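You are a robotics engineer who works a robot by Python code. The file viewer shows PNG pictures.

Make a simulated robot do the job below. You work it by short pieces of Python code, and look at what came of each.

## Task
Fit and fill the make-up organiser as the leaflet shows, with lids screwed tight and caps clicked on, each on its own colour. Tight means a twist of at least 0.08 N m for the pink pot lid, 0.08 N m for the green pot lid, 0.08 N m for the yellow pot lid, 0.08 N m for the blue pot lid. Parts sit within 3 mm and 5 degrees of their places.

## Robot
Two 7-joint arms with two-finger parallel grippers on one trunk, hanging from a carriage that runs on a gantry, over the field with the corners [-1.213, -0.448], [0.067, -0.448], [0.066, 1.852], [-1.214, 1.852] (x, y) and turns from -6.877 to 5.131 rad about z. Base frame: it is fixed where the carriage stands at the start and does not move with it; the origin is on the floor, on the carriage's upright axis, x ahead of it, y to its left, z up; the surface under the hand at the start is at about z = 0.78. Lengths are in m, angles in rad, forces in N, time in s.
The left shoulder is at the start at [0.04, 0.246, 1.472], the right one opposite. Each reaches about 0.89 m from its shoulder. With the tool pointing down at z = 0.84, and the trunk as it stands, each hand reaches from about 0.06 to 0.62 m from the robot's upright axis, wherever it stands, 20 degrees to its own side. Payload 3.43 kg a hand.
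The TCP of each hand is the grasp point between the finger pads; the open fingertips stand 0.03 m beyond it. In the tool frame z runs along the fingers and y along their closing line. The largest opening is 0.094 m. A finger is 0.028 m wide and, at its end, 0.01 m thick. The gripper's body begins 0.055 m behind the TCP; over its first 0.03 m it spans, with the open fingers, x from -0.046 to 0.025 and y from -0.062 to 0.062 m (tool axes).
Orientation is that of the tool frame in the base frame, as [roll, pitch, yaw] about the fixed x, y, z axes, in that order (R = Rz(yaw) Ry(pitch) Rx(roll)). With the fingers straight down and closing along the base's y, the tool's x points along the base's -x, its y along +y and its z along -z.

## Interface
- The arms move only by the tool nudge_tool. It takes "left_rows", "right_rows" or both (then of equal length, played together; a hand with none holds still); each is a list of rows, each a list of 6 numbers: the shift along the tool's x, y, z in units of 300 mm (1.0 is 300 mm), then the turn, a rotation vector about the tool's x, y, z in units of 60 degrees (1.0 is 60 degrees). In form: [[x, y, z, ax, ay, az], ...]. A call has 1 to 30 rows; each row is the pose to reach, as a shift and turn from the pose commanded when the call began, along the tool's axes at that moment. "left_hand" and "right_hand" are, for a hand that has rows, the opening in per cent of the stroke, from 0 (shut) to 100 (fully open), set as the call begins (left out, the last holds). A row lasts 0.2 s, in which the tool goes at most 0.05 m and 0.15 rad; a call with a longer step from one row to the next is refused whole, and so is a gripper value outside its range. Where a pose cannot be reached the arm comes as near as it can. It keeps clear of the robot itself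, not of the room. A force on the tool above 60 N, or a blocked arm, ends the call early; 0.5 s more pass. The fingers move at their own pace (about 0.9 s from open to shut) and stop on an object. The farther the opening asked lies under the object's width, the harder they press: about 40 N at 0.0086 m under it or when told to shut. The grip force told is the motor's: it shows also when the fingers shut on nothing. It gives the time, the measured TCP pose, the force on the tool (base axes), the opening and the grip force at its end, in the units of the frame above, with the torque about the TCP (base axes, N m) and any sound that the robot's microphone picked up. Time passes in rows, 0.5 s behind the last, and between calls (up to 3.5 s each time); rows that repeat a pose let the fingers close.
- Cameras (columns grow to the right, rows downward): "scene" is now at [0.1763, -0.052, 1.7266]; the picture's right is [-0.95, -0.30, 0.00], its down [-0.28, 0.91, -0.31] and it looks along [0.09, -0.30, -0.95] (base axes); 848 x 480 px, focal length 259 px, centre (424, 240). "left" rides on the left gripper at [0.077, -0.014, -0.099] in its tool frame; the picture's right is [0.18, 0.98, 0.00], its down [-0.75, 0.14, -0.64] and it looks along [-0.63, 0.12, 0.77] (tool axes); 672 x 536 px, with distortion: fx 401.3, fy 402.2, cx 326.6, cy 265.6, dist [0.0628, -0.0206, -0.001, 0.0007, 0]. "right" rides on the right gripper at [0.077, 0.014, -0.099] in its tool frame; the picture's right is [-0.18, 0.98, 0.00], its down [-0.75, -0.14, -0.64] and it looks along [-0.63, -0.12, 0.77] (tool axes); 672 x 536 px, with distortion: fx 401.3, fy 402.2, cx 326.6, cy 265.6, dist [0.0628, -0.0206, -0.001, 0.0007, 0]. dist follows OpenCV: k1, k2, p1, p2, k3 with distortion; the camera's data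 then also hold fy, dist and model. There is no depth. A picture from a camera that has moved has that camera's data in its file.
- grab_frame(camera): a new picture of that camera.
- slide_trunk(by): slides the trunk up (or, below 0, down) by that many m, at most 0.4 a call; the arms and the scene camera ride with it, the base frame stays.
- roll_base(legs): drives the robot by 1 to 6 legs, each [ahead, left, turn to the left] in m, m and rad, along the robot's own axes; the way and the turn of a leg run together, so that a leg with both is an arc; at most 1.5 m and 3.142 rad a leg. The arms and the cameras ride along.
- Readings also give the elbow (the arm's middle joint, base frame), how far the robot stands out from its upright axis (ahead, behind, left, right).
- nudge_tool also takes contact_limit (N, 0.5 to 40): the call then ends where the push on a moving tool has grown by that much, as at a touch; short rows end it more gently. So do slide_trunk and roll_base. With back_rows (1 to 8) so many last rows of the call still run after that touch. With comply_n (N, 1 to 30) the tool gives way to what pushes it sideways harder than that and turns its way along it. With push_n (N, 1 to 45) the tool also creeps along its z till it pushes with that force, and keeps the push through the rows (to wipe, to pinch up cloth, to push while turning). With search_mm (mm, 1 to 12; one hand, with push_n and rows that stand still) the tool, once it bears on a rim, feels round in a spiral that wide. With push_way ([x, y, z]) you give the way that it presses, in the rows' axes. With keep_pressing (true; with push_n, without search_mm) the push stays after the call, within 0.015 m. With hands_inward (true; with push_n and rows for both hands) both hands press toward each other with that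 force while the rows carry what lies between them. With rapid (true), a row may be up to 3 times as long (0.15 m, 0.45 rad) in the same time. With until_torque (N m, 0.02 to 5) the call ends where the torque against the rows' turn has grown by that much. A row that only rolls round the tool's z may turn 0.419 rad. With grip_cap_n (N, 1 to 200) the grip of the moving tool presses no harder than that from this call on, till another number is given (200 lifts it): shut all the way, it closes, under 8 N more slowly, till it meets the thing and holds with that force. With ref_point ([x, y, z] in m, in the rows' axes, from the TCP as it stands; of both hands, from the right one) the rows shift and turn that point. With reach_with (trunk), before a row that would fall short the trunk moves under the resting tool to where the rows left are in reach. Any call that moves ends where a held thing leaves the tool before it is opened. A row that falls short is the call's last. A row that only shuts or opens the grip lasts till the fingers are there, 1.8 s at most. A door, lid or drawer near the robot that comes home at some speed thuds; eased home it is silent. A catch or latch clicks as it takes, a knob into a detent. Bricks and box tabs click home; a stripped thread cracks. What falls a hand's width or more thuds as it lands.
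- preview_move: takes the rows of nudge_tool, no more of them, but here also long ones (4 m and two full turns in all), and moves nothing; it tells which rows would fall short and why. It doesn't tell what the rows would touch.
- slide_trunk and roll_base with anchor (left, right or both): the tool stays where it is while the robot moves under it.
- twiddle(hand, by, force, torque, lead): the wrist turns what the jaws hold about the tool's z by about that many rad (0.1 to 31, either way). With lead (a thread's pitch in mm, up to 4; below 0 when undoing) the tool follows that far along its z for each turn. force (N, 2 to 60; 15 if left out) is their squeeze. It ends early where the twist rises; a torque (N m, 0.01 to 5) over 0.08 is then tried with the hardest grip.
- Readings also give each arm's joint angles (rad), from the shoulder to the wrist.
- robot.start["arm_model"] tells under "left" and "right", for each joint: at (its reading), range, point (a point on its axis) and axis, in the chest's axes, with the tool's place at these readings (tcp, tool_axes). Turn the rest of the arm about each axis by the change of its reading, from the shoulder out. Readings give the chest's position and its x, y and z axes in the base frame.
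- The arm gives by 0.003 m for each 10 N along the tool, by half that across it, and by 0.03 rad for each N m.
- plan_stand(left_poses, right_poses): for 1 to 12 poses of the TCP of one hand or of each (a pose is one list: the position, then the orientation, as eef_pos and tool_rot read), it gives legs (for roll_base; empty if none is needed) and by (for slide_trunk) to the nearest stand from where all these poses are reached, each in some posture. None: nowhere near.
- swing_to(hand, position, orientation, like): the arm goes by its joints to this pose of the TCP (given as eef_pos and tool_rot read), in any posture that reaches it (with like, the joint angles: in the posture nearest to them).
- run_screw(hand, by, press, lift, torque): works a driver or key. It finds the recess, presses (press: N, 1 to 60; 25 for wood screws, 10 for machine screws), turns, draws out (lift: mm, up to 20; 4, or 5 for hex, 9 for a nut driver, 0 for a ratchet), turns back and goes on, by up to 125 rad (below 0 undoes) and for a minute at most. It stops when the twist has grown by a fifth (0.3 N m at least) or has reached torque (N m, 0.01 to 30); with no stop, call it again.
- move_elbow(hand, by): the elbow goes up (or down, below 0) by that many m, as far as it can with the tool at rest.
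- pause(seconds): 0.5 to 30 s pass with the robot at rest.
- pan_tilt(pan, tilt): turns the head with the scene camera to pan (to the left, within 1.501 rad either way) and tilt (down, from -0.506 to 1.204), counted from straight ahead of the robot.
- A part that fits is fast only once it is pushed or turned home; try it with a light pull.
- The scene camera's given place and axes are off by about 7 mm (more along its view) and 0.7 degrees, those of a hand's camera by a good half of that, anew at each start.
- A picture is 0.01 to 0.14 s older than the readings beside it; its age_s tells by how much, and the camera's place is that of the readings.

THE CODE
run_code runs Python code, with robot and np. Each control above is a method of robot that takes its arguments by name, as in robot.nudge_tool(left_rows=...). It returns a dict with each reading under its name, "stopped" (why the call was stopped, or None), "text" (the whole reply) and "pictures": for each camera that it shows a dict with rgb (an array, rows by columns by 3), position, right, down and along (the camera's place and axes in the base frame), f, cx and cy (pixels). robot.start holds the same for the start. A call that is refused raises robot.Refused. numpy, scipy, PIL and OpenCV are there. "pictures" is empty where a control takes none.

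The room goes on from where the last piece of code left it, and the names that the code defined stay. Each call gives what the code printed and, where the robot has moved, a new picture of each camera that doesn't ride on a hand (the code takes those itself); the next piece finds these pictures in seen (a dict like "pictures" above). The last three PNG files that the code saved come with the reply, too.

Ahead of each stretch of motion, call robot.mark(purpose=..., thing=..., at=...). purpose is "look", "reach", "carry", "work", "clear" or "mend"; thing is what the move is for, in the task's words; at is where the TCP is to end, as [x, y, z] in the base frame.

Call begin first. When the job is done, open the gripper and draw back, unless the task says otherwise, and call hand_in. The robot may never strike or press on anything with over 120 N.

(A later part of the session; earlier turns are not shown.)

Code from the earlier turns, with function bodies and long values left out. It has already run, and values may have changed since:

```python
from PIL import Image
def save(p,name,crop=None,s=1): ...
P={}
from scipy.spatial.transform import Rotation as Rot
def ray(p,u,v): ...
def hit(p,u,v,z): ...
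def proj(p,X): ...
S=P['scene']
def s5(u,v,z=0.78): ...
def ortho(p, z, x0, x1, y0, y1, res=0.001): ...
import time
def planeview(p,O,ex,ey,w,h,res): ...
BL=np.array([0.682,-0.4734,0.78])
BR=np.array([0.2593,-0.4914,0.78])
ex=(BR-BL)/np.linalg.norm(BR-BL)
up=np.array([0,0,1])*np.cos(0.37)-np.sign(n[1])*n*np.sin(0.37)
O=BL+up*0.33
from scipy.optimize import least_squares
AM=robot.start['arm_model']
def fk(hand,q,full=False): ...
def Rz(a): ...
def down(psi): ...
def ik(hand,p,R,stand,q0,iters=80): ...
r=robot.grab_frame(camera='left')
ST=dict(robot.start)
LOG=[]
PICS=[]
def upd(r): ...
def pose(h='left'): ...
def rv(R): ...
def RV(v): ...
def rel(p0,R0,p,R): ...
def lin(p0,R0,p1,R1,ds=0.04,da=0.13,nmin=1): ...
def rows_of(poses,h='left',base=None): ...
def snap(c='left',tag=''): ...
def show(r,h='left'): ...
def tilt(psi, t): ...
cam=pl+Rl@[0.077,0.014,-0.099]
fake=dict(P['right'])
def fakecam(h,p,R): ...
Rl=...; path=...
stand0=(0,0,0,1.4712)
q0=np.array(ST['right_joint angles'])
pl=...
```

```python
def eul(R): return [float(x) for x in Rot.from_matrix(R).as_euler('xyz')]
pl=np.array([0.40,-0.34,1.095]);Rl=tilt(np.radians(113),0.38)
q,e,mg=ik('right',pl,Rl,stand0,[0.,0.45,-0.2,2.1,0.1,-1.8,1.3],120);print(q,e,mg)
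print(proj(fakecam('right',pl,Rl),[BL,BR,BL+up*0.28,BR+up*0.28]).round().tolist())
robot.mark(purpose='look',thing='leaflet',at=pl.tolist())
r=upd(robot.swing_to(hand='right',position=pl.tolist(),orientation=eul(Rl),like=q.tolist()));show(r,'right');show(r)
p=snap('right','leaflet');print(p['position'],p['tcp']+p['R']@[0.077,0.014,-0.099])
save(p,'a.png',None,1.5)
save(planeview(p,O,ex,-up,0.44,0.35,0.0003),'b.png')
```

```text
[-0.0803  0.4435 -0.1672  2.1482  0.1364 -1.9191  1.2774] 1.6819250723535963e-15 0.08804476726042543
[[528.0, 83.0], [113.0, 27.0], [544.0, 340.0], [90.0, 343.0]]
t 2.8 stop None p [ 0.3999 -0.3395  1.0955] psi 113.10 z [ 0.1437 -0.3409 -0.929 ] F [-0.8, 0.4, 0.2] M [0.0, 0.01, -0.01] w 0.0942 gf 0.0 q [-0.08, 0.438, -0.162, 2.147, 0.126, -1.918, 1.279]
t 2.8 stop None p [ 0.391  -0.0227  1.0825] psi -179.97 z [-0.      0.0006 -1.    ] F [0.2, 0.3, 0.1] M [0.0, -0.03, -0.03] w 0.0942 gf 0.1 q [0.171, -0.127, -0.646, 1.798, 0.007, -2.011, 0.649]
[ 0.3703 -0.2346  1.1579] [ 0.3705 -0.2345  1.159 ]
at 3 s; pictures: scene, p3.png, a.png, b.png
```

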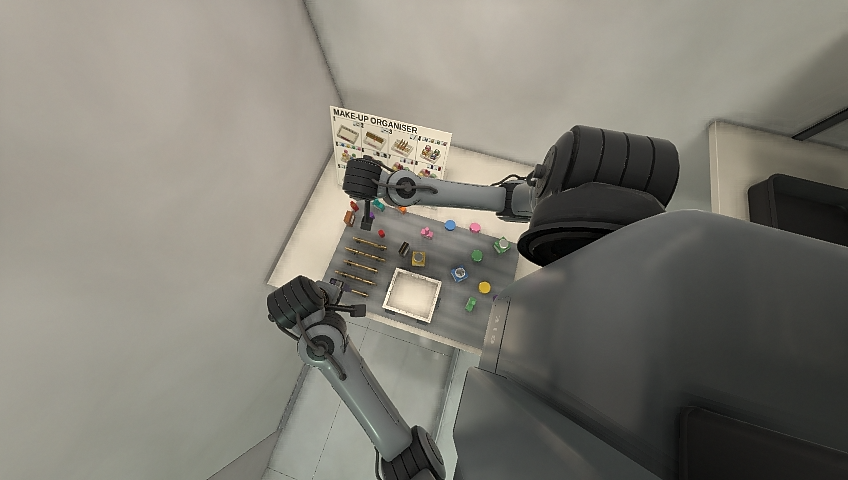

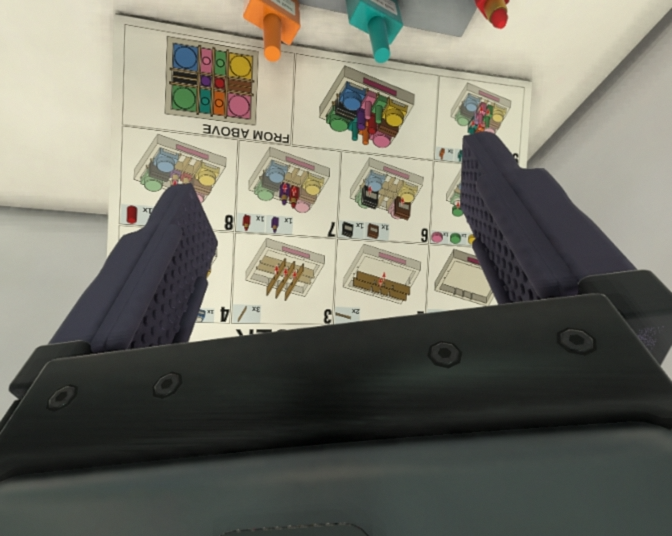

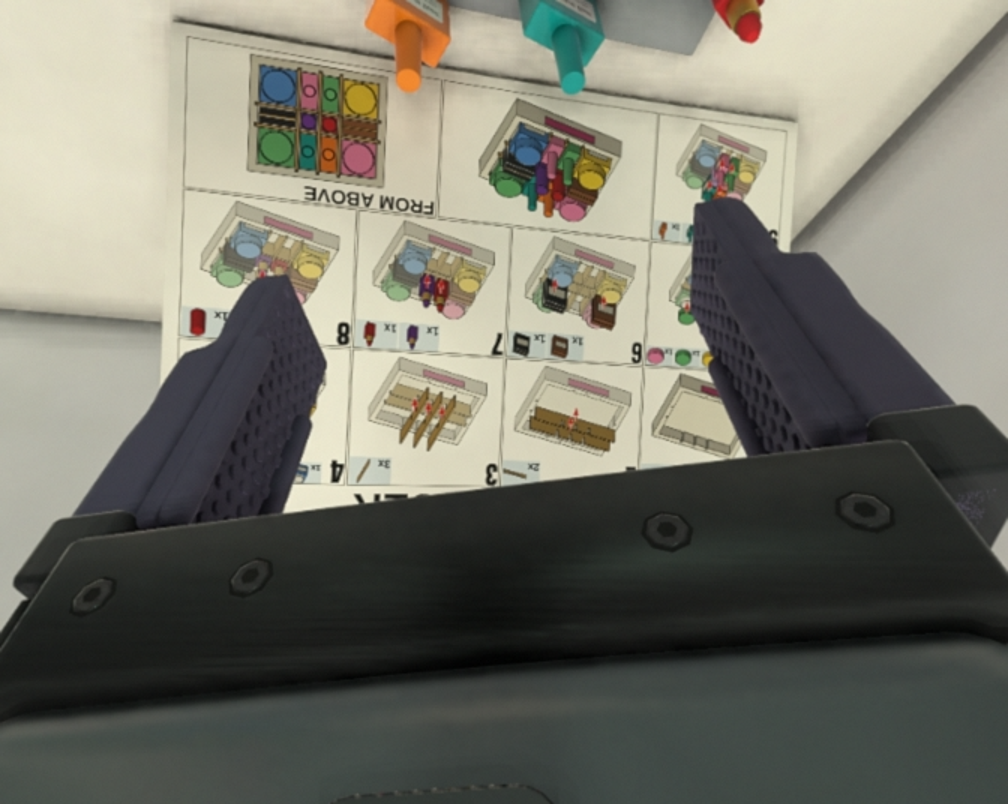

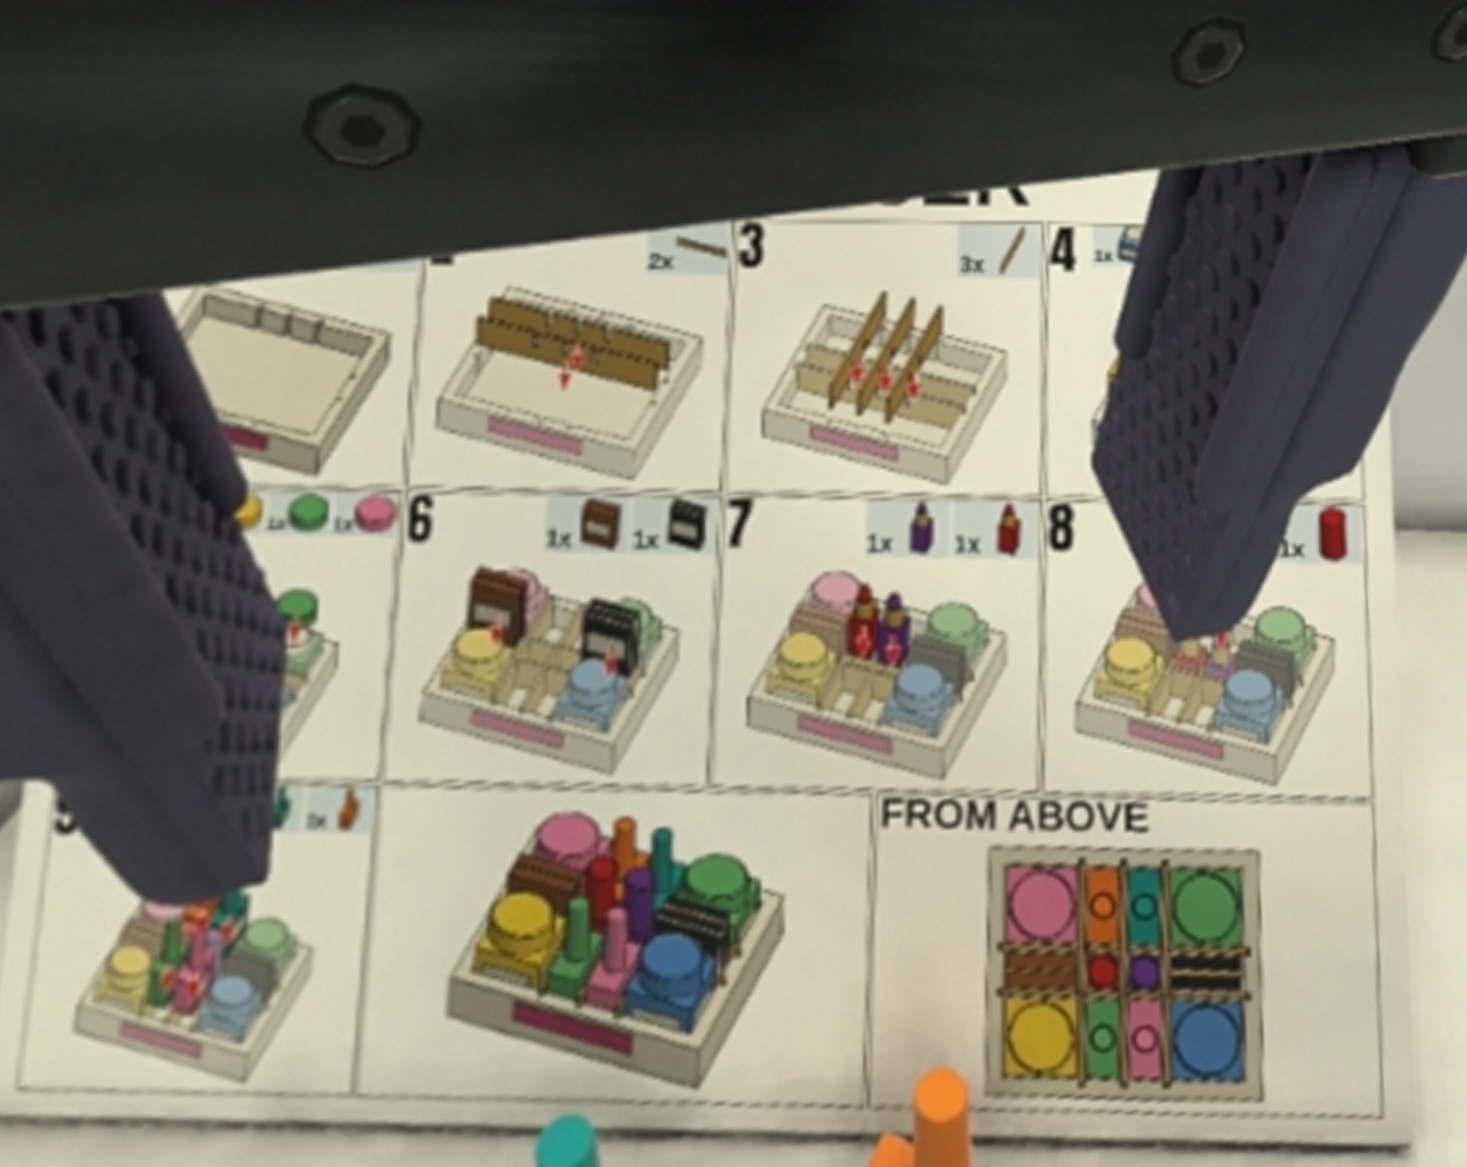

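```python
def snapn(c='left',tag='',n=4):
    p=snap(c,tag)
    acc=p['rgb'].astype(np.float32)
    for i in range(n-1): acc+=robot.grab_frame(camera=c)['pictures'][c]['rgb']
    p['rgb']=(acc/n+0.5).astype(np.uint8)
    return p
p=snapn('right','leaflet',6)
v=planeview(p,O,ex,-up,0.44,0.35,0.00015)
save(v,'a.png',(850,1550,2600,2250),0.9)
save(v,'b.png',(800,400,2100,1600),1)
v=planeview(P['right'],O,ex,-up,0.44,0.35,0.0001)
save(v,'c.png',(3250,450,4050,1350),1.2)
```

```text
at 3 s; pictures: a.png, b.png, c.png
```

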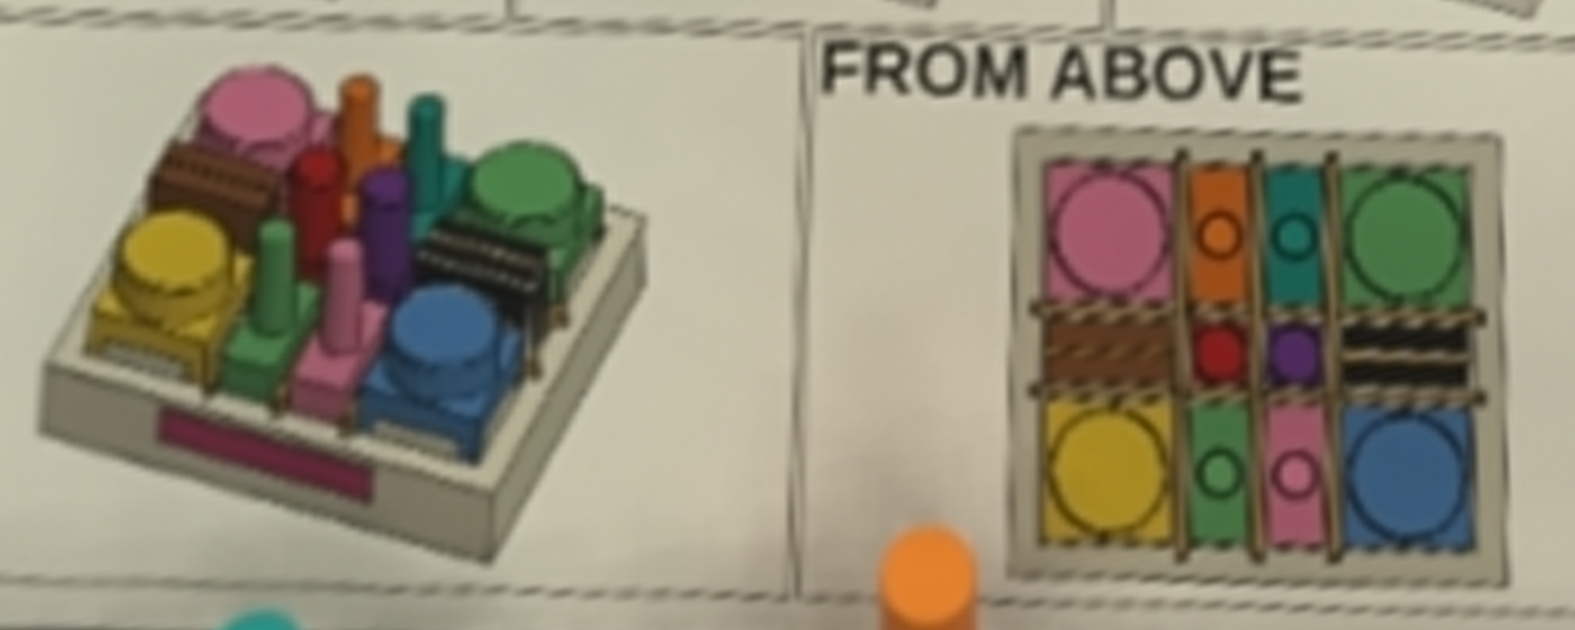

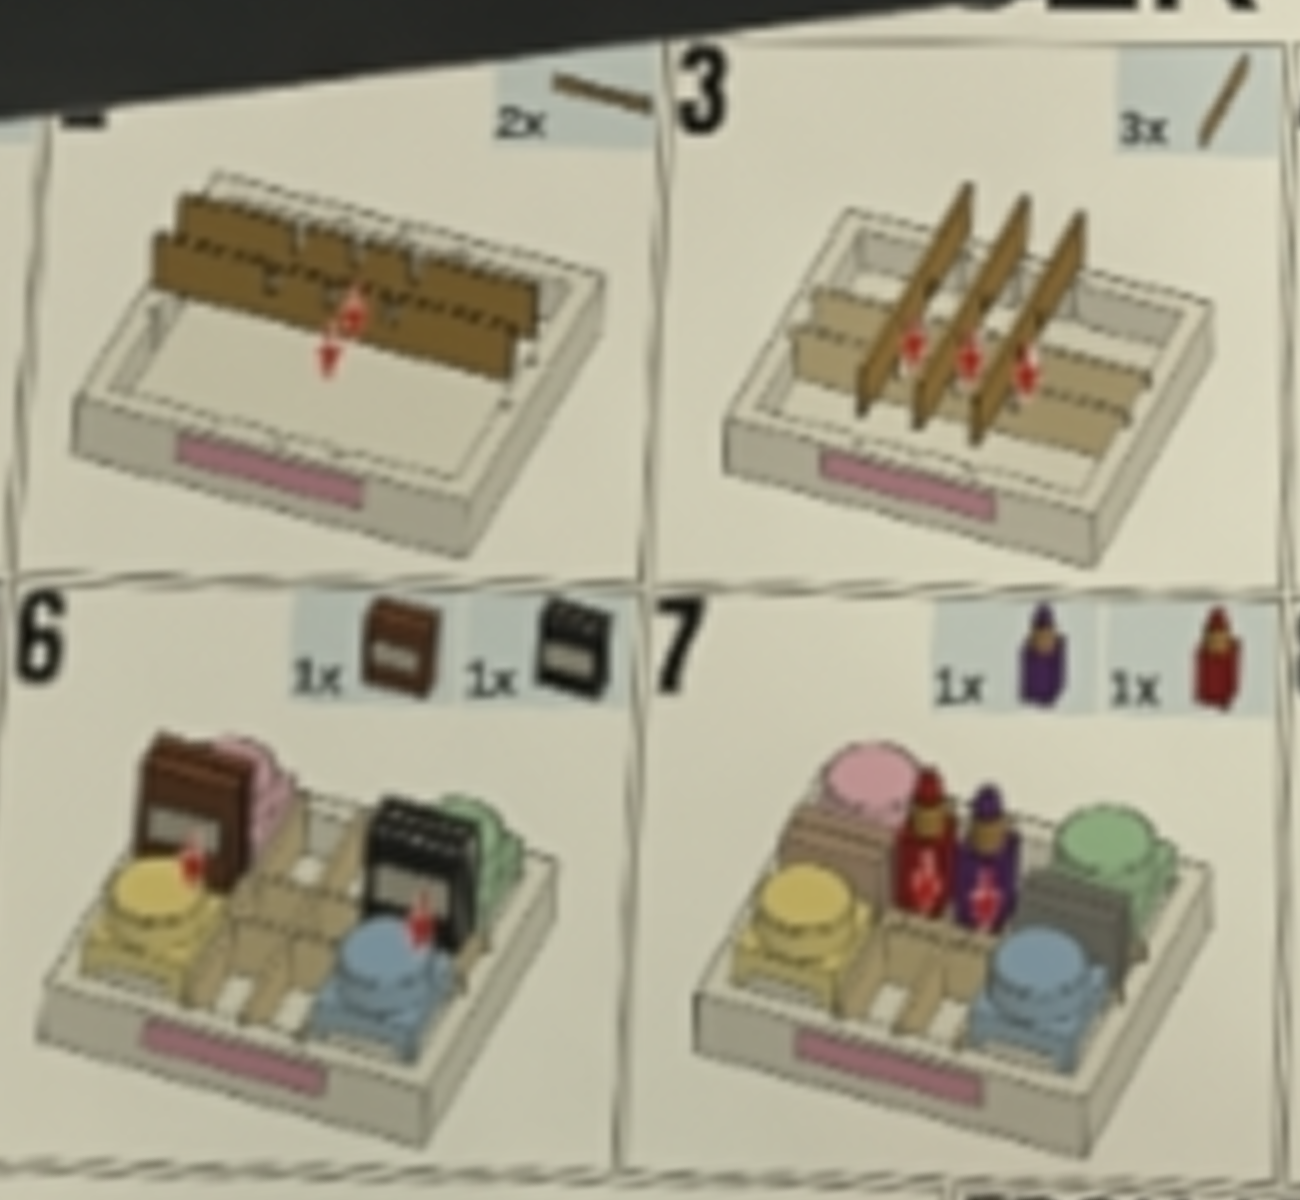

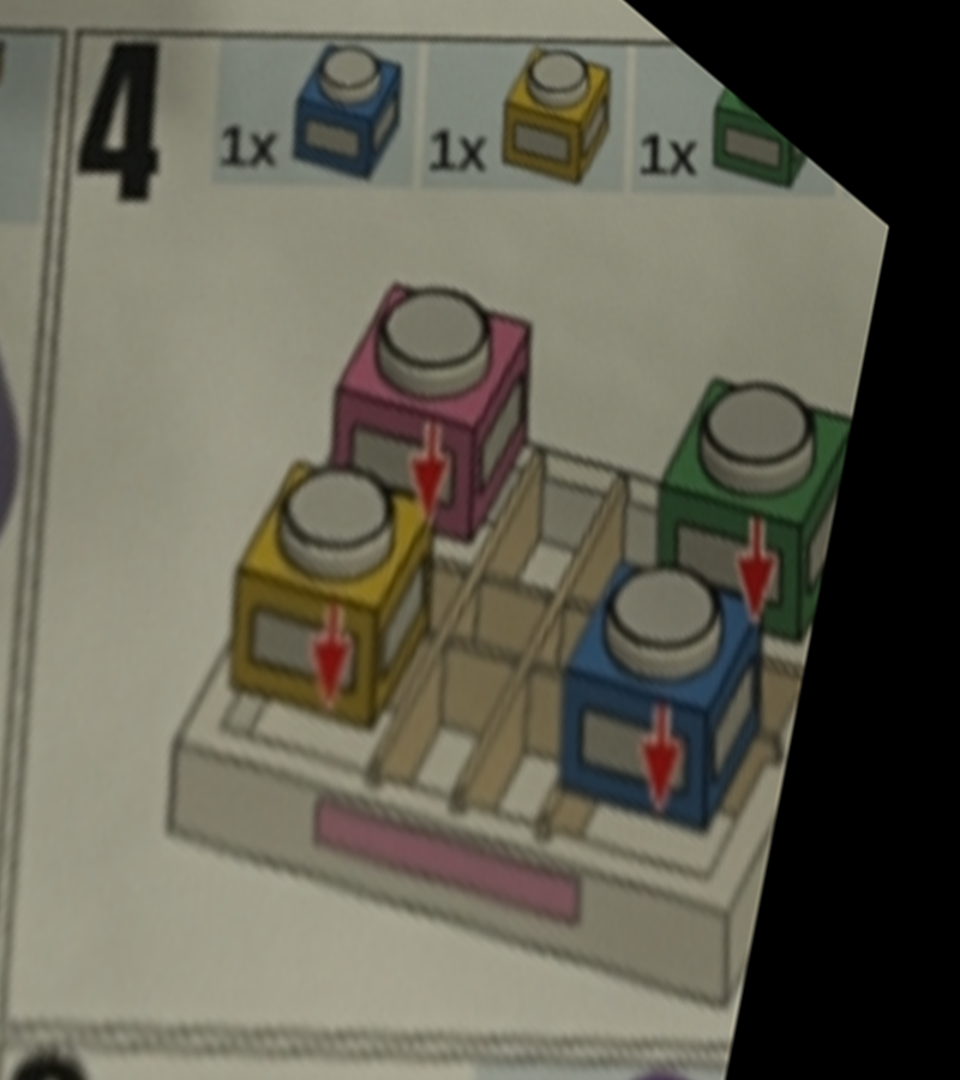

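```python
th=-1.70
V=np.array([[np.sin(th),-(1-np.cos(th))],[1-np.cos(th),np.sin(th)]])/th
al=np.linalg.solve(V,[0.057,0.025]);print(al)
pl,_=pose()
robot.mark(purpose='reach',thing='long divider',at=(Rz(th)@pl+[0.057,0.025,0]).tolist())
r=upd(robot.roll_base(legs=[[float(al[0]),float(al[1]),th]]));show(r);show(r,'right');print(r['text'])
robot.mark(purpose='look',thing='make-up organiser and parts',at=pose()[0].tolist())
r=upd(robot.pan_tilt(pan=0.35,tilt=1.2));print(r['text'])
S2=snapn('scene','after turn',6)
pL=snapn('left','after turn')
save(ortho(S2,0.78,-0.3,0.8,-0.7,0.1),'a.png')
save(pL,'b.png',None,1.5)
```

```text
[0.0213 0.0671]
t 7.3 stop None p [-0.0178 -0.3601  1.0829] psi 82.28 z [-0.0016  0.0002 -1.    ] F [-0.1, 0.9, 0.1] M [0.0, -0.02, -0.02] w 0.0942 gf 0.0 q [0.171, -0.127, -0.646, 1.798, 0.007, -2.011, 0.649]
t 7.3 stop None p [-0.3329 -0.3252  1.0945] psi 15.47 z [-0.3558 -0.0979 -0.9294] F [0.4, -0.6, -0.5] M [-0.01, -0.01, -0.01] w 0.0942 gf 0.1 q [-0.082, 0.438, -0.162, 2.147, 0.124, -1.918, 1.279]
t: 7.3
left_eef_pos: [-0.0178, -0.3601, 1.0829]
left_tool_rot: [-3.14, 0.0, 1.436]
left_ft_force: [-0.1, 0.9, 0.1]
left_moment: [0.0, -0.02, -0.02]
left_grip_width: 0.0942
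left_finger_force: 0.0
left_joint angles: [0.171, -0.127, -0.646, 1.798, 0.007, -2.011, 0.649]
left_elbow: [0.2262, -0.1224, 1.1464]
right_eef_pos: [-0.3329, -0.3252, 1.0945]
right_tool_rot: [-3.141, 0.378, 0.27]
right_ft_force: [0.4, -0.6, -0.5]
right_moment: [-0.01, -0.01, -0.01]
right_grip_width: 0.0942
right_finger_force: 0.1
right_joint angles: [-0.082, 0.438, -0.162, 2.147, 0.124, -1.918, 1.279]
right_elbow: [-0.3302, 0.0327, 1.1612]
trunk travel left (down, up): [-0.625, 0.156]
robot x, y, heading: [0.0565, 0.0258, -1.704]
stands out: [0.463, 0.094, 0.31, 0.459]
chest position: [0.0575, 0.0251, 1.4718]
chest axes: [[-0.133, -0.9911, -0.0001], [0.9911, -0.133, 0.0002], [-0.0002, -0.0001, 1.0]]
head pan, tilt: [-1.267, 1.251]
t: 9.4
left_eef_pos: [-0.0181, -0.3602, 1.083]
left_tool_rot: [3.14, 0.0, 1.437]
left_ft_force: [-0.9, 0.0, -0.2]
left_moment: [-0.03, 0.0, -0.02]
left_grip_width: 0.0942
left_finger_force: 0.0
left_joint angles: [0.171, -0.127, -0.646, 1.798, 0.007, -2.011, 0.649]
left_elbow: [0.2262, -0.1224, 1.1464]
right_eef_pos: [-0.3332, -0.3253, 1.0946]
right_tool_rot: [-3.141, 0.382, 0.269]
right_ft_force: [-0.3, -0.1, 0.5]
right_moment: [-0.02, 0.01, 0.01]
right_grip_width: 0.0942
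right_finger_force: 0.1
right_joint angles: [-0.08, 0.438, -0.162, 2.147, 0.124, -1.918, 1.281]
right_elbow: [-0.3302, 0.0327, 1.1612]
trunk travel left (down, up): [-0.625, 0.156]
robot x, y, heading: [0.0565, 0.0257, -1.704]
stands out: [0.463, 0.094, 0.31, 0.459]
chest position: [0.0573, 0.0251, 1.4718]
chest axes: [[-0.133, -0.9911, 0.0], [0.9911, -0.133, 0.0], [0.0, 0.0, 1.0]]
head pan, tilt: [0.353, 1.201]
at 9 s; pictures: scene, p6.png, a.png, b.png
```

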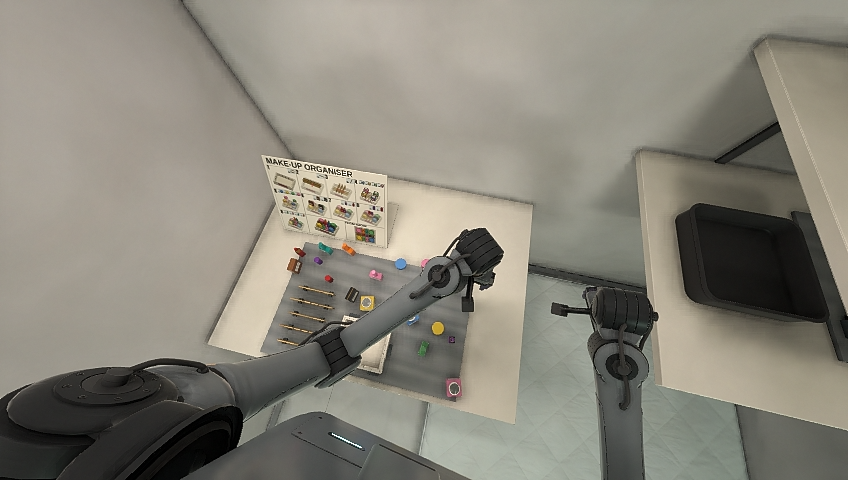

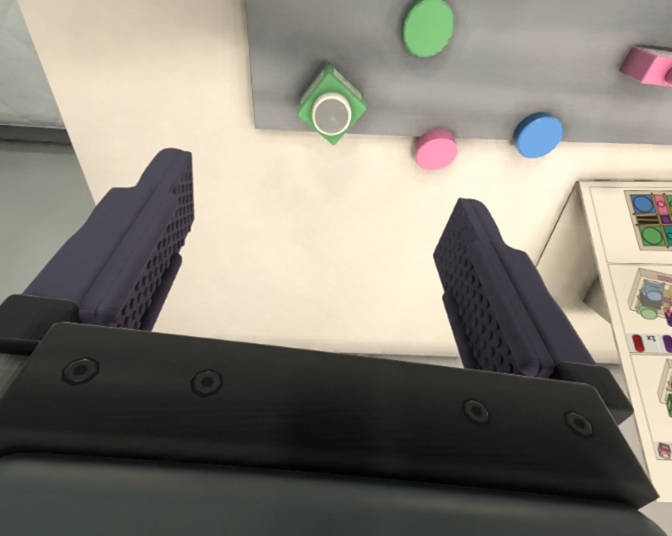

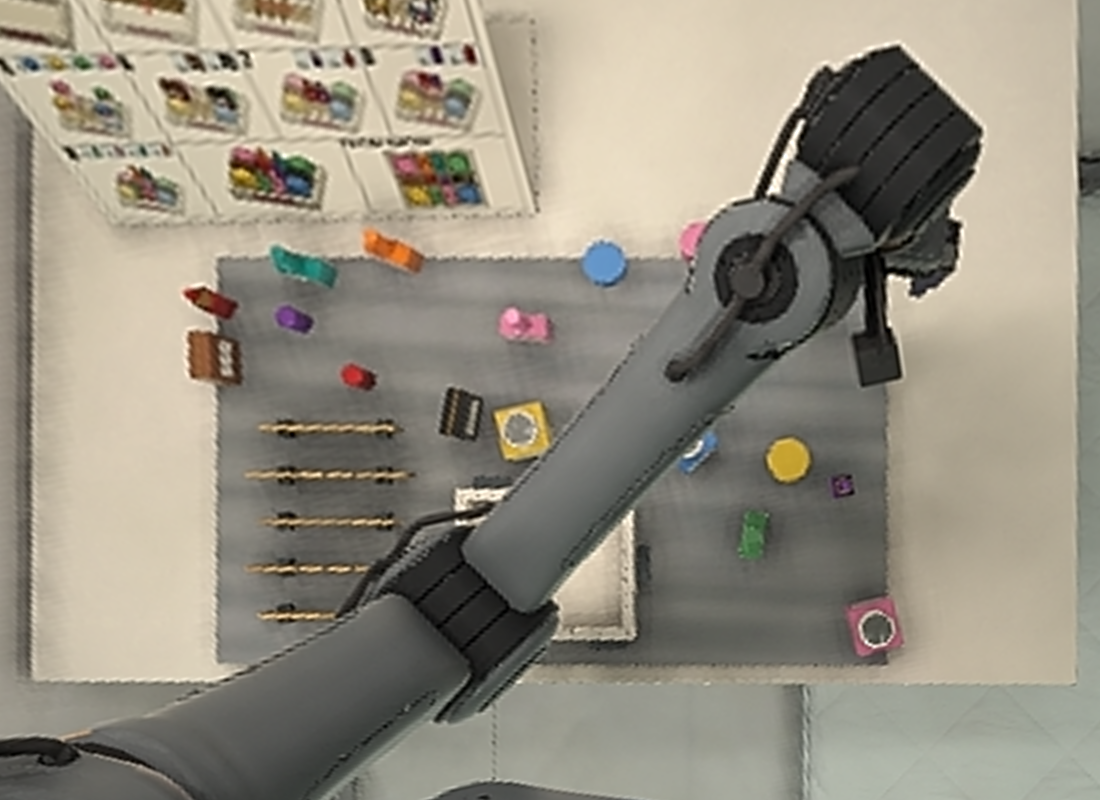

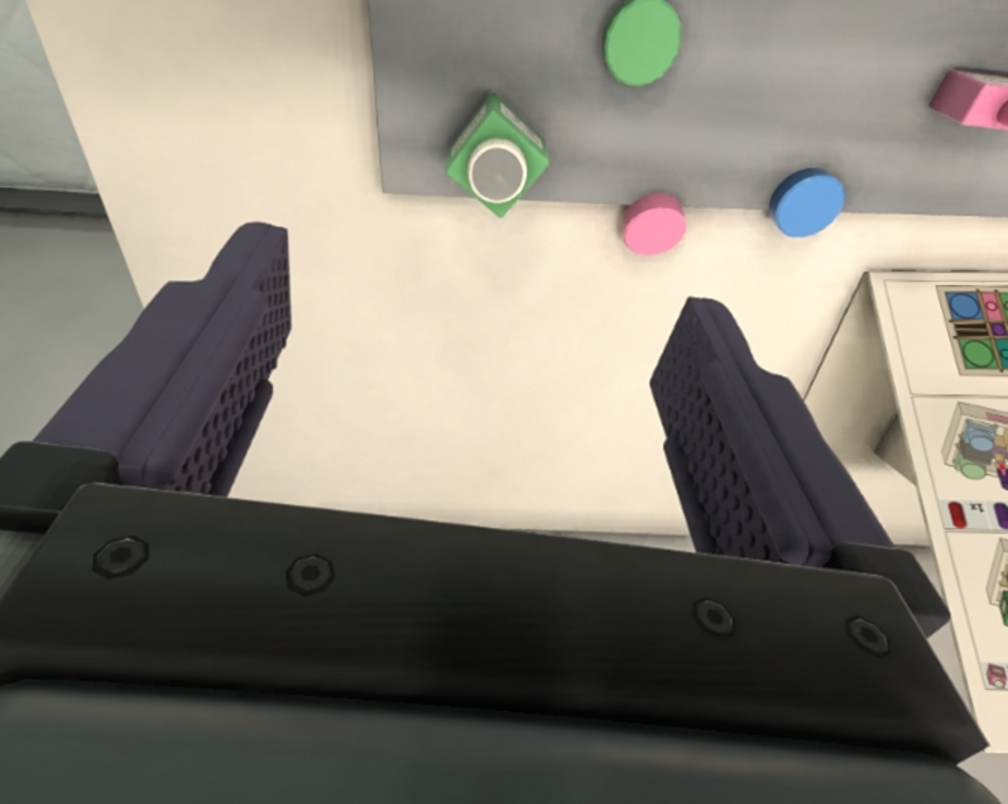

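```python
for p in PICS:
    if p['cam']!='scene':
        Rc=np.stack([p['right'],p['down'],p['along']],1)
        print(p['id'],p['cam'],p['position'],p['R'].T@(p['position']-p['tcp']),np.degrees(rv(p['R'].T@Rc)))
for i in range(3):
    p=robot.grab_frame(camera='left')['pictures']['left'];print(p['position'],p['along'])
print(np.array(pL['position']).tolist(), LOG[-1]['left_eef_pos'],LOG[-1]['left_tool_rot'])
```

```text
1 left [ 0.3145 -0.0372  1.1839] [ 0.0765 -0.0145 -0.1015] [-33.1051 -27.7766  75.8733]
2 right [ 0.2862 -0.492   1.1671] [ 0.0772  0.0142 -0.0988] [-28.9729 -34.8959  96.0308]
3 right [ 0.3703 -0.2346  1.1579] [ 0.0773  0.0138 -0.098 ] [-29.0337 -34.8919  95.9852]
4 right [ 0.3703 -0.2346  1.1579] [ 0.0773  0.0138 -0.098 ] [-29.0337 -34.8919  95.9852]
6 left [-0.0203 -0.2817  1.184 ] [ 0.0775 -0.0125 -0.101 ] [-33.1524 -27.7415  75.8232]
[-0.0203 -0.2817  1.184 ] [ 0.0323 -0.6418 -0.7661]
[-0.0203 -0.2817  1.184 ] [ 0.0323 -0.6418 -0.7661]
[-0.0203 -0.2817  1.184 ] [ 0.0323 -0.6418 -0.7661]
[-0.0203, -0.2817, 1.184] [-0.0181, -0.3602, 1.083] [3.14, 0.0, 1.437]
at 9 s; pictures: none, as the robot has not moved
```

```python
from scipy.interpolate import CubicSpline, PchipInterpolator
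def D(deg): return down(np.radians(deg))
def psi_of(R): return np.degrees(np.arctan2(R[1,0],R[0,0]))
def smooth(wps,h='left',ds=0.042,da=0.14,rad=0.03,start=None):
    """wps: list of (p,R). Rounded polyline from the present pose, eased at both ends."""
    p0,R0=start if start is not None else pose(h)
    Ps=[p0]+[np.array(w[0],float) for w in wps];Rs=[R0]+[w[1] for w in wps]
    dense=[(p0,R0)]
    for i in range(len(Ps)-1):
        dense+=lin(Ps[i],Rs[i],Ps[i+1],Rs[i+1],0.001,0.0035)
    X=np.array([d[0] for d in dense]);Q=Rot.from_matrix([d[1] for d in dense]).as_quat()
    for i in range(1,len(Q)):
        if Q[i]@Q[i-1]<0: Q[i]*=-1
    A=np.hstack([X,Q]);N=len(A);k=int(rad/0.001)
    cs=np.vstack([np.zeros(7),np.cumsum(A,0)]);B=A.copy()
    for i in range(N):
        w=min(k,i,N-1-i);B[i]=(cs[i+w+1]-cs[i-w])/(2*w+1)
    Rb=Rot.from_quat(B[:,3:])
    st=np.maximum(np.linalg.norm(np.diff(B[:,:3],axis=0),axis=1)/ds,(Rb[:-1].inv()*Rb[1:]).magnitude()/da)
    s=np.r_[0,np.cumsum(st+1e-9)];L=s[-1]
    n=int(np.ceil(L+1.0))
    wt=np.ones(n)
    if n>=3: wt[0]=0.6;wt[-1]=0.4
    tt=np.cumsum(wt)/wt.sum()*L
    out=[]
    for t in tt:
        b=np.array([np.interp(t,s,B[:,j]) for j in range(7)])
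        out.append((b[:3],Rot.from_quat(b[3:]).as_matrix()))
    out[-1]=(Ps[-1],Rs[-1])
    return out
def prev(wps,h='left',**k):
    path=smooth(wps,h,**k)
    if len(path)>30: path=path[1:-1:2]+[path[-1]]
    t=robot.preview_move(**{h+'_rows':rows_of(path,h)})['text'];print(len(path),t);return t
def go(wps,hand=None,h='left',ds=0.042,da=0.14,rad=0.03,quiet=False,**k):
    path=smooth(wps,h,ds,da,rad)
    while path:
        seg,path=path[:30],path[30:]
        a={h+'_rows':rows_of(seg,h)};a.update(k)
        if hand is not None: a[h+'_hand']=float(hand)
        r=upd(robot.nudge_tool(**a))
        if r.get('stopped'): break
    if not quiet: show(r,h)
    return r
W1=((0.09,-0.21,1.02),D(135));W2=((0.20,-0.14,0.98),D(180));W3=((0.42,-0.20,0.92),D(180))
prev([W1]);prev([W1,W2]);prev([W1,W2,W3,((0.465,-0.225,0.83),D(180))])
for W in (W1,W2,W3):
    print(proj(fakecam('left',np.array(W[0]),W[1]),[[.326,-.212,.81],[.16,-.212,.81],[.16,-.066,.81],[.326,-.066,.81],[.39,-.225,.8],[.55,-.225,.8]]).round().tolist())
```

```text
8 every row is in reach
14 every row is in reach
21 left hand would fall short: row 16, 17, 18, 19, 20, 21 (row 16: the arm would meet the robot's body; short by 0.027 m and 0.0 rad; another posture of the arm reaches the last pose; with reach_with the robot looks for a place from which the rows are in reach)
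[[456.0, 277.0], [375.0, 149.0], [570.0, 26.0], [617.0, 207.0], [466.0, 311.0], [513.0, 381.0]]
[[212.0, 231.0], [210.0, -19.0], [465.0, 38.0], [385.0, 257.0], [200.0, 278.0], [201.0, 378.0]]
[[343.0, -146.0], [-7955.0, 62302.0], [-11786.0, 17190.0], [705.0, -54.0], [288.0, 43.0], [262.0, 284.0]]
at 9 s; pictures: scene
```

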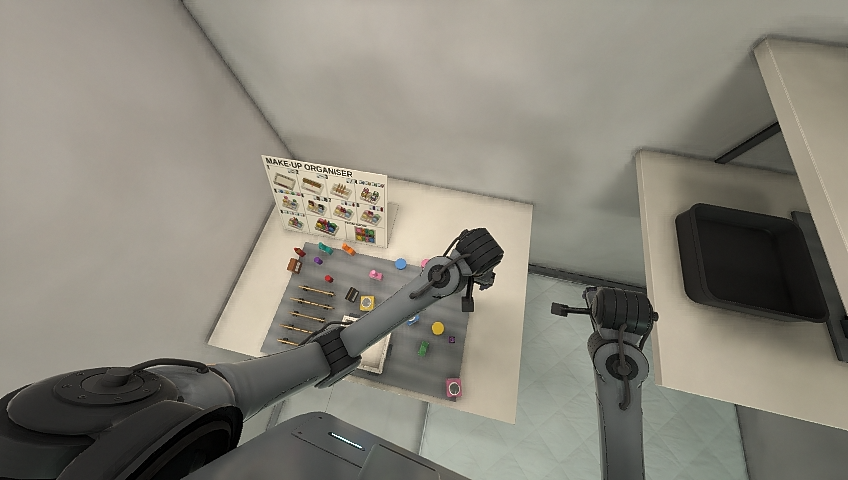

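```python
def stand_now():
    c=ST['chest position'];ax=np.array(ST['chest axes']);return (c[0],c[1],np.arctan2(ax[0][1],ax[0][0]),c[2])
print(stand_now())
def ik_elb(p,R,ey,stand=None,q0=None,h='left'):
    stand=stand or stand_now();x,y,hd,zc=stand;Rc=Rz(hd);pc=Rc.T@(np.array(p)-[x,y,zc]);Rt=Rc.T@R
    rg=np.array(AM[h]['range'])
    if q0 is None: q0=[0,0.4,-0.3,1.8,0,-1.6,0]
    def f(q):
        T,RR,pts,axs=fk(h,q,True)
        return np.r_[pc-T,0.3*rv(Rt@RR.T),0.05*(abs(pts[3][1])-ey)]
    s=least_squares(f,np.clip(q0,rg[:,0]+1e-3,rg[:,1]-1e-3),bounds=(rg[:,0],rg[:,1]))
    return s.x,np.linalg.norm(s.fun[:6]),fk(h,s.x,True)[2][3]
for name,(p,R) in dict(W1=W1,W2=W2,d2=((.465,-.225,.83),D(180)),d5=((.465,-.085,.83),D(180)),d5h=((.465,-.085,.9),D(180)),d5_0=((.465,-.085,.83),D(0)),tray=((.245,-.14,.85),D(180)),tray90=((.245,-.14,.85),D(90)),ppot=((-.07,-.075,.84),D(90)),ppoth=((-.07,-.075,.93),D(90)),gpot=((-.015,-.41,.84),D(45))).items():
    for ey in (0.25,0.32,0.40):
        q,e,el=ik_elb(p,R,ey);print(name,ey,q.round(2),round(e,4),el.round(3))
```

```text
(0.0573, 0.0251, np.float64(-1.704193720446091), 1.4718)
W1 0.25 [-0.4   0.05 -0.49  2.2  -0.52 -1.86  1.89] 0.0 [-0.067  0.25  -0.323]
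W1 0.32 [-0.25  0.28 -0.78  2.21  0.09 -1.84  1.65] 0.0 [-0.019  0.32  -0.327]
W1 0.4 [ 0.27  0.47 -1.44  2.16  1.13 -1.94  1.26] 0.0001 [ 0.129  0.371 -0.304]
W2 0.25 [-0.73  0.02 -0.04  2.31 -1.22 -1.59  2.96] 0.0 [-0.162  0.25  -0.274]
W2 0.32 [-0.75  0.24 -0.22  2.33 -0.7  -1.54  2.73] 0.0 [-0.164  0.32  -0.262]
W2 0.4 [-0.66  0.52 -0.58  2.34  0.19 -1.53  2.27] 0.0 [-0.125  0.4   -0.255]
d2 0.25 [-0.4  -0.05  0.72  1.64 -0.7  -1.22  1.69] 0.0 [-0.069  0.25  -0.322]
d2 0.32 [-0.48  0.17  0.53  1.61 -0.9  -1.09  2.12] 0.0 [-0.089  0.32  -0.306]
d2 0.4 [-0.54  0.45  0.28  1.6  -0.93 -0.9   2.49] 0.0 [-0.09   0.4   -0.274]
d5 0.25 [-0.77 -0.05  0.67  1.76 -0.76 -0.95  1.82] 0.0 [-0.178  0.25  -0.261]
d5 0.32 [-0.88  0.18  0.46  1.76 -0.72 -0.83  2.1 ] 0.0 [-0.196  0.32  -0.234]
d5 0.4 [-0.95  0.45  0.25  1.77 -0.63 -0.72  2.38] 0.0 [-0.188  0.4   -0.2  ]
d5h 0.25 [ 0.9  -0.05  2.37  1.98  1.06 -0.93 -1.83] 0.0 [ 0.293  0.25  -0.228]
d5h 0.32 [ 1.05  0.17  2.57  2.    0.92 -0.82 -2.02] 0.0 [ 0.314  0.32  -0.188]
d5h 0.4 [ 1.05  0.17  2.57  2.    0.92 -0.82 -2.02] 0.0004 [ 0.313  0.321 -0.188]
d5_0 0.25 [-0.77 -0.05  0.67  1.76 -0.76 -0.95 -1.32] 0.0 [-0.178  0.25  -0.261]
d5_0 0.32 [-0.88  0.18  0.46  1.76 -0.72 -0.83 -1.04] 0.0 [-0.196  0.32  -0.233]
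d5_0 0.4 [-0.95  0.45  0.25  1.77 -0.63 -0.72 -0.77] 0.0 [-0.188  0.4   -0.2  ]
tray 0.25 [-0.78  0.03 -0.17  1.95  0.25 -1.16  1.61] 0.0 [-0.177  0.25  -0.262]
tray 0.32 [-0.75  0.24 -0.26  1.95  0.01 -1.17  2.05] 0.0 [-0.162  0.32  -0.263]
tray 0.4 [-0.63  0.51 -0.43  1.95 -0.3  -1.15  2.62] 0.0 [-0.114  0.4   -0.262]
tray90 0.25 [-0.78  0.03 -0.17  1.95  0.26 -1.16  0.04] 0.0 [-0.177  0.25  -0.262]
tray90 0.32 [-0.75  0.24 -0.26  1.95  0.02 -1.17  0.48] 0.0 [-0.162  0.32  -0.263]
tray90 0.4 [-0.63  0.51 -0.43  1.95 -0.3  -1.15  1.05] 0.0 [-0.114  0.4   -0.262]
ppot 0.25 [ 0.03  0.04 -1.37  1.4  -0.18 -1.37  1.67] 0.0001 [ 0.056  0.229 -0.339]
ppot 0.32 [ 0.03  0.04 -1.37  1.4  -0.18 -1.37  1.67] 0.0003 [ 0.056  0.229 -0.339]
ppot 0.4 [ 0.03  0.04 -1.37  1.41 -0.18 -1.37  1.67] 0.0005 [ 0.056  0.229 -0.339]
ppoth 0.25 [-0.01  0.08 -1.38  1.7   0.06 -1.63  1.45] 0.0 [ 0.042  0.242 -0.34 ]
ppoth 0.32 [-0.01  0.08 -1.38  1.7   0.06 -1.62  1.45] 0.0002 [ 0.042  0.242 -0.34 ]
ppoth 0.4 [-0.01  0.08 -1.38  1.7   0.06 -1.62  1.45] 0.0005 [ 0.042  0.242 -0.34 ]
gpot 0.25 [ 0.56 -0.06 -0.9   0.77 -0.84 -1.02  0.94] 0.0002 [ 0.235  0.203 -0.275]
gpot 0.32 [ 0.56 -0.05 -0.9   0.78 -0.84 -1.02  0.94] 0.0004 [ 0.235  0.203 -0.275]
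gpot 0.4 [ 0.56 -0.05 -0.91  0.78 -0.84 -1.02  0.95] 0.0007 [ 0.235  0.204 -0.275]
at 9 s; pictures: none, as the robot has not moved
```

```python
pts2=dict(tray=(.245,-.14),tFL=(.30,-.10),tFR=(.19,-.10),div5=(.465,-.085),div1=(.465,-.27),redl=(.565,-.39),orange=(.40,-.45),bluelid=(.19,-.44),pinklid=(.095,-.46),gpot=(-.015,-.41),purl=(-.04,-.21),ppot=(-.07,-.075))
print(list(pts2))
t0=time.time()
for stand in [(0.06,0.10,-1.70,1.44),(0.06,0.14,-1.70,1.42),(0.06,0.18,-1.70,1.40),(0.06,0.14,-1.85,1.44),(0.06,0.18,-1.85,1.42)]:
    print(stand)
    for z in (0.83,0.94):
        o=[]
        for n,(x,y) in pts2.items():
            q,e,el=ik_elb((x,y,z),D(90),0.30,stand,[0,0.3,0.3 if x>0.4 else -0.4,1.6,0,-1.4,0])
            o.append(f"{q[4]:+.1f}/{q[5]:+.1f}/{el[1]:.2f}" if e<1e-3 else "      X       ")
        print('  ',' '.join(o))
print(time.time()-t0)
```

```text
['tray', 'tFL', 'tFR', 'div5', 'div1', 'redl', 'orange', 'bluelid', 'pinklid', 'gpot', 'purl', 'ppot']
(0.06, 0.1, -1.7, 1.44)
   -0.2/-1.3/0.30 -0.4/-1.2/0.30 +0.4/-1.3/0.30 -1.0/-1.1/0.30 -0.9/-1.4/0.30 +0.8/-1.2/0.32 -0.1/-1.3/0.30 -0.9/-1.1/0.30 -0.7/-1.0/0.23 -0.5/-1.1/0.17 -1.1/-1.0/0.22 -0.3/-1.4/0.22
   +0.2/-1.6/0.30 +1.0/-1.5/0.30 -0.6/-1.6/0.30 +1.5/-1.8/0.26 +0.9/-1.8/0.30 -0.0/-1.7/0.33 +1.0/-1.7/0.29 +0.5/-1.7/0.24 -1.3/-0.3/0.28 -1.3/-0.5/0.20 +0.5/-1.7/0.21 +0.3/-1.7/0.23
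(0.06, 0.14, -1.7, 1.42)
   -0.8/-1.4/0.30 -0.8/-1.3/0.30 +0.2/-1.4/0.30 -1.2/-1.2/0.30 -0.9/-1.4/0.30 +0.7/-1.2/0.34 +0.1/-1.3/0.30 -1.0/-0.8/0.29 -0.4/-1.1/0.21 -0.3/-1.1/0.15 -1.2/-0.9/0.22 -0.3/-1.5/0.21
   +0.3/-1.7/0.30 +0.6/-1.6/0.30 -0.1/-1.7/0.30 +1.3/-1.8/0.30 +0.6/-1.8/0.30 +0.1/-1.7/0.35 -0.3/-1.7/0.30 +0.2/-1.7/0.23 -1.3/-0.6/0.25 -1.2/-1.1/0.18 +0.7/-1.8/0.20 +0.5/-1.8/0.22
(0.06, 0.18, -1.7, 1.4)
   -1.5/-1.4/0.29 -1.4/-1.4/0.30 -0.3/-1.5/0.29       X        -0.7/-1.5/0.30 +0.5/-1.2/0.36 +0.3/-1.3/0.30 -0.8/-1.1/0.27       X              X        -1.2/-0.8/0.21 -0.2/-1.5/0.20
   +0.3/-1.8/0.30 +0.5/-1.8/0.30 +0.1/-1.8/0.30 +1.0/-1.9/0.30 +0.4/-1.8/0.30 +0.3/-1.7/0.36 +0.7/-1.6/0.30 -1.4/-1.1/0.30 -1.0/-1.3/0.23 -1.0/-1.3/0.17 +0.8/-1.8/0.19 +0.7/-1.9/0.21
(0.06, 0.14, -1.85, 1.44)
   -0.5/-1.3/0.30 -0.6/-1.2/0.30 +0.0/-1.3/0.30 -1.0/-1.0/0.30 -0.8/-1.4/0.30 +0.5/-1.2/0.36 +0.4/-1.3/0.30 -0.6/-1.3/0.30 -0.8/-1.0/0.27 -0.6/-1.1/0.21 -1.1/-0.8/0.26 -0.6/-1.4/0.24
   +0.7/-1.6/0.30 +1.4/-1.6/0.30 -0.1/-1.6/0.30 -1.5/-0.8/0.40 -1.5/-1.9/0.23 +0.1/-1.7/0.36 -0.0/-1.7/0.31 +0.7/-1.7/0.26 -1.4/-1.2/0.30 -1.3/-0.3/0.26 +0.8/-1.8/0.23 +0.5/-1.8/0.24
(0.06, 0.18, -1.85, 1.42)
   -1.0/-1.4/0.30 -1.0/-1.3/0.30 -0.4/-1.4/0.30 -1.3/-1.1/0.30 -0.7/-1.5/0.30 +0.5/-1.2/0.38 +0.7/-1.1/0.31 -0.6/-1.3/0.30 -0.5/-1.1/0.25 -0.4/-1.1/0.19 -1.2/-0.7/0.26 -0.5/-1.5/0.23
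   +0.6/-1.7/0.30 +0.9/-1.7/0.30 +0.1/-1.7/0.30 -1.5/-0.7/0.46 +0.6/-1.8/0.30 +0.2/-1.7/0.38 +0.3/-1.7/0.33 +0.3/-1.7/0.26 -1.3/-0.7/0.30 -1.3/-0.9/0.23 +1.5/-2.0/0.23 +0.8/-1.8/0.24
24.247148036956787
at 9 s; pictures: none, as the robot has not moved
```

```python
def pv(wps,h='left'):
    t=robot.preview_move(**{h+'_rows':rows_of([(np.array(p,float),R) for p,R in wps],h)})['text'];print(t)
pv([W1,W2,((0.30,-0.17,0.88),D(180)),((.465,-.225,.87),D(180)),((.465,-.225,.823),D(180)),((.465,-.225,.865),D(180)),((.245,-.15,.865),D(180)),((.245,-.15,.825),D(180)),((.245,-.15,.865),D(180)),((.465,-.085,.865),D(180)),((.465,-.085,.823),D(180)),((.465,-.085,.865),D(180)),((.245,-.14,.865),D(90)),((.245,-.14,.825),D(90))])
pv([W1,((0.245,-0.14,0.9),D(90)),((0.30,-0.17,0.88),D(45)),((.465,-.225,.87),D(0)),((.465,-.225,.823),D(0)),((.465,-.225,.865),D(0)),((.245,-.15,.865),D(0)),((.245,-.15,.825),D(0)),((.245,-.15,.865),D(0)),((.465,-.085,.865),D(0)),((.465,-.085,.823),D(0)),((.465,-.085,.865),D(0)),((.245,-.14,.865),D(90)),((.245,-.14,.825),D(90))])
T=((.245,-.14,.92),D(90))
for n,(x,y) in pts2.items():
    print(n,end=': ');pv([T,((x,y,.92),D(90)),((x,y,.825),D(90)),((x,y,.92),D(90)),T])
```

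```text
left hand would fall short: row 3 (row 3: the arm would meet the robot's body; short by 0.01 m and 0.0 rad; another posture of the arm reaches the last pose; with reach_with the robot looks for a place from which the rows are in reach)
every row is in reach
tray: every row is in reach
tFL: every row is in reach
tFR: every row is in reach
div5: left hand would fall short: row 2 (row 2: the arm would meet the robot's body; short by 0.14 m and 0.0 rad; another posture of the arm reaches the last pose; with reach_with the robot looks for a place from which the rows are in reach)
div1: left hand would fall short: row 2 (row 2: the arm would meet the robot's body; short by 0.175 m and 0.0 rad; another posture of the arm reaches the last pose; with reach_with the robot looks for a place from which the rows are in reach)
redl: left hand would fall short: row 2 (row 2: the arm would meet the robot's body; short by 0.314 m and 0.0 rad; another posture of the arm reaches the last pose; with reach_with the robot looks for a place from which the rows are in reach)
orange: every row is in reach
bluelid: every row is in reach
pinklid: every row is in reach
gpot: left hand would fall short: row 3 (row 3: the arm would meet the robot's body; short by 0.046 m and 0.0 rad; another posture of the arm reaches the last pose; with reach_with the robot looks for a place from which the rows are in reach)
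purl: every row is in reach
ppot: every row is in reach
at 9 s; pictures: scene
```

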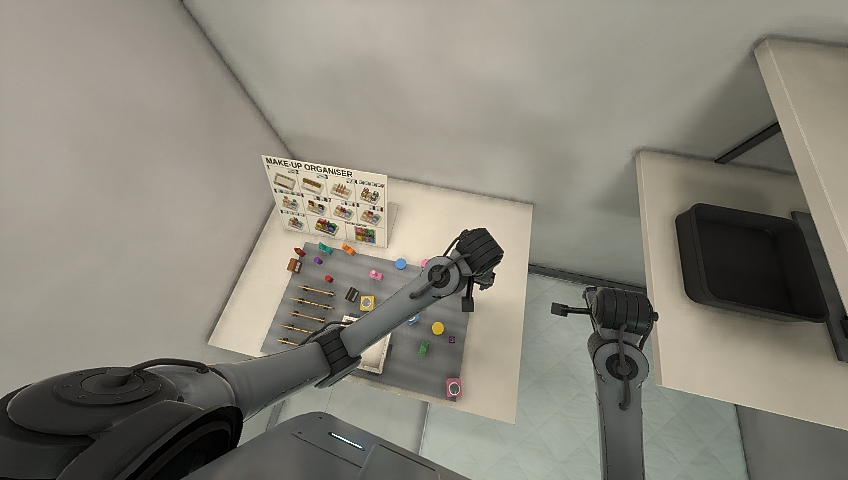

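```python
robot.mark(purpose='reach',thing='long divider',at=(pose()[0]+[0,0,0.08]).tolist())
r=upd(robot.slide_trunk(by=0.08));show(r);print(ST['chest position'])
p=snapn('left','after trunk')
W1=((0.12,-0.17,1.0),D(115));W2=((0.18,-0.14,0.97),D(180));W3=((0.42,-0.20,0.92),D(180))
pv([W1,W2,W3,((.465,-.225,.87),D(180)),((.465,-.225,.823),D(180)),((.465,-.225,.865),D(180)),((.245,-.15,.865),D(180)),((.245,-.15,.825),D(180)),((.245,-.15,.9),D(180)),((.465,-.085,.9),D(180)),((.465,-.085,.823),D(180)),((.465,-.085,.865),D(180)),((.245,-.14,.865),D(90)),((.245,-.14,.825),D(90))])
for W in (W1,W2,W3):
    print(proj(fakecam('left',np.array(W[0]),W[1]),[[.326,-.212,.81],[.16,-.212,.81],[.16,-.066,.81],[.326,-.066,.81],[.39,-.225,.8],[.55,-.225,.8]]).round().tolist())
```

```text
t 10.9 stop None p [-0.0181 -0.3594  1.1623] psi 82.33 z [ 0.0016 -0.0002 -1.    ] F [0.5, -1.1, 0.8] M [-0.03, -0.01, 0.0] w 0.0942 gf 0.1 q [0.171, -0.126, -0.646, 1.796, 0.009, -2.009, 0.648]
[0.0585, 0.0242, 1.5521]
every row is in reach
[[484.0, 258.0], [338.0, 159.0], [495.0, -44.0], [650.0, 126.0], [514.0, 289.0], [607.0, 349.0]]
[[209.0, 257.0], [207.0, 27.0], [455.0, 80.0], [380.0, 282.0], [197.0, 301.0], [199.0, 396.0]]
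[[343.0, -146.0], [-7955.0, 62302.0], [-11786.0, 17190.0], [705.0, -54.0], [288.0, 43.0], [262.0, 284.0]]
at 11 s; pictures: scene, p7.png
```

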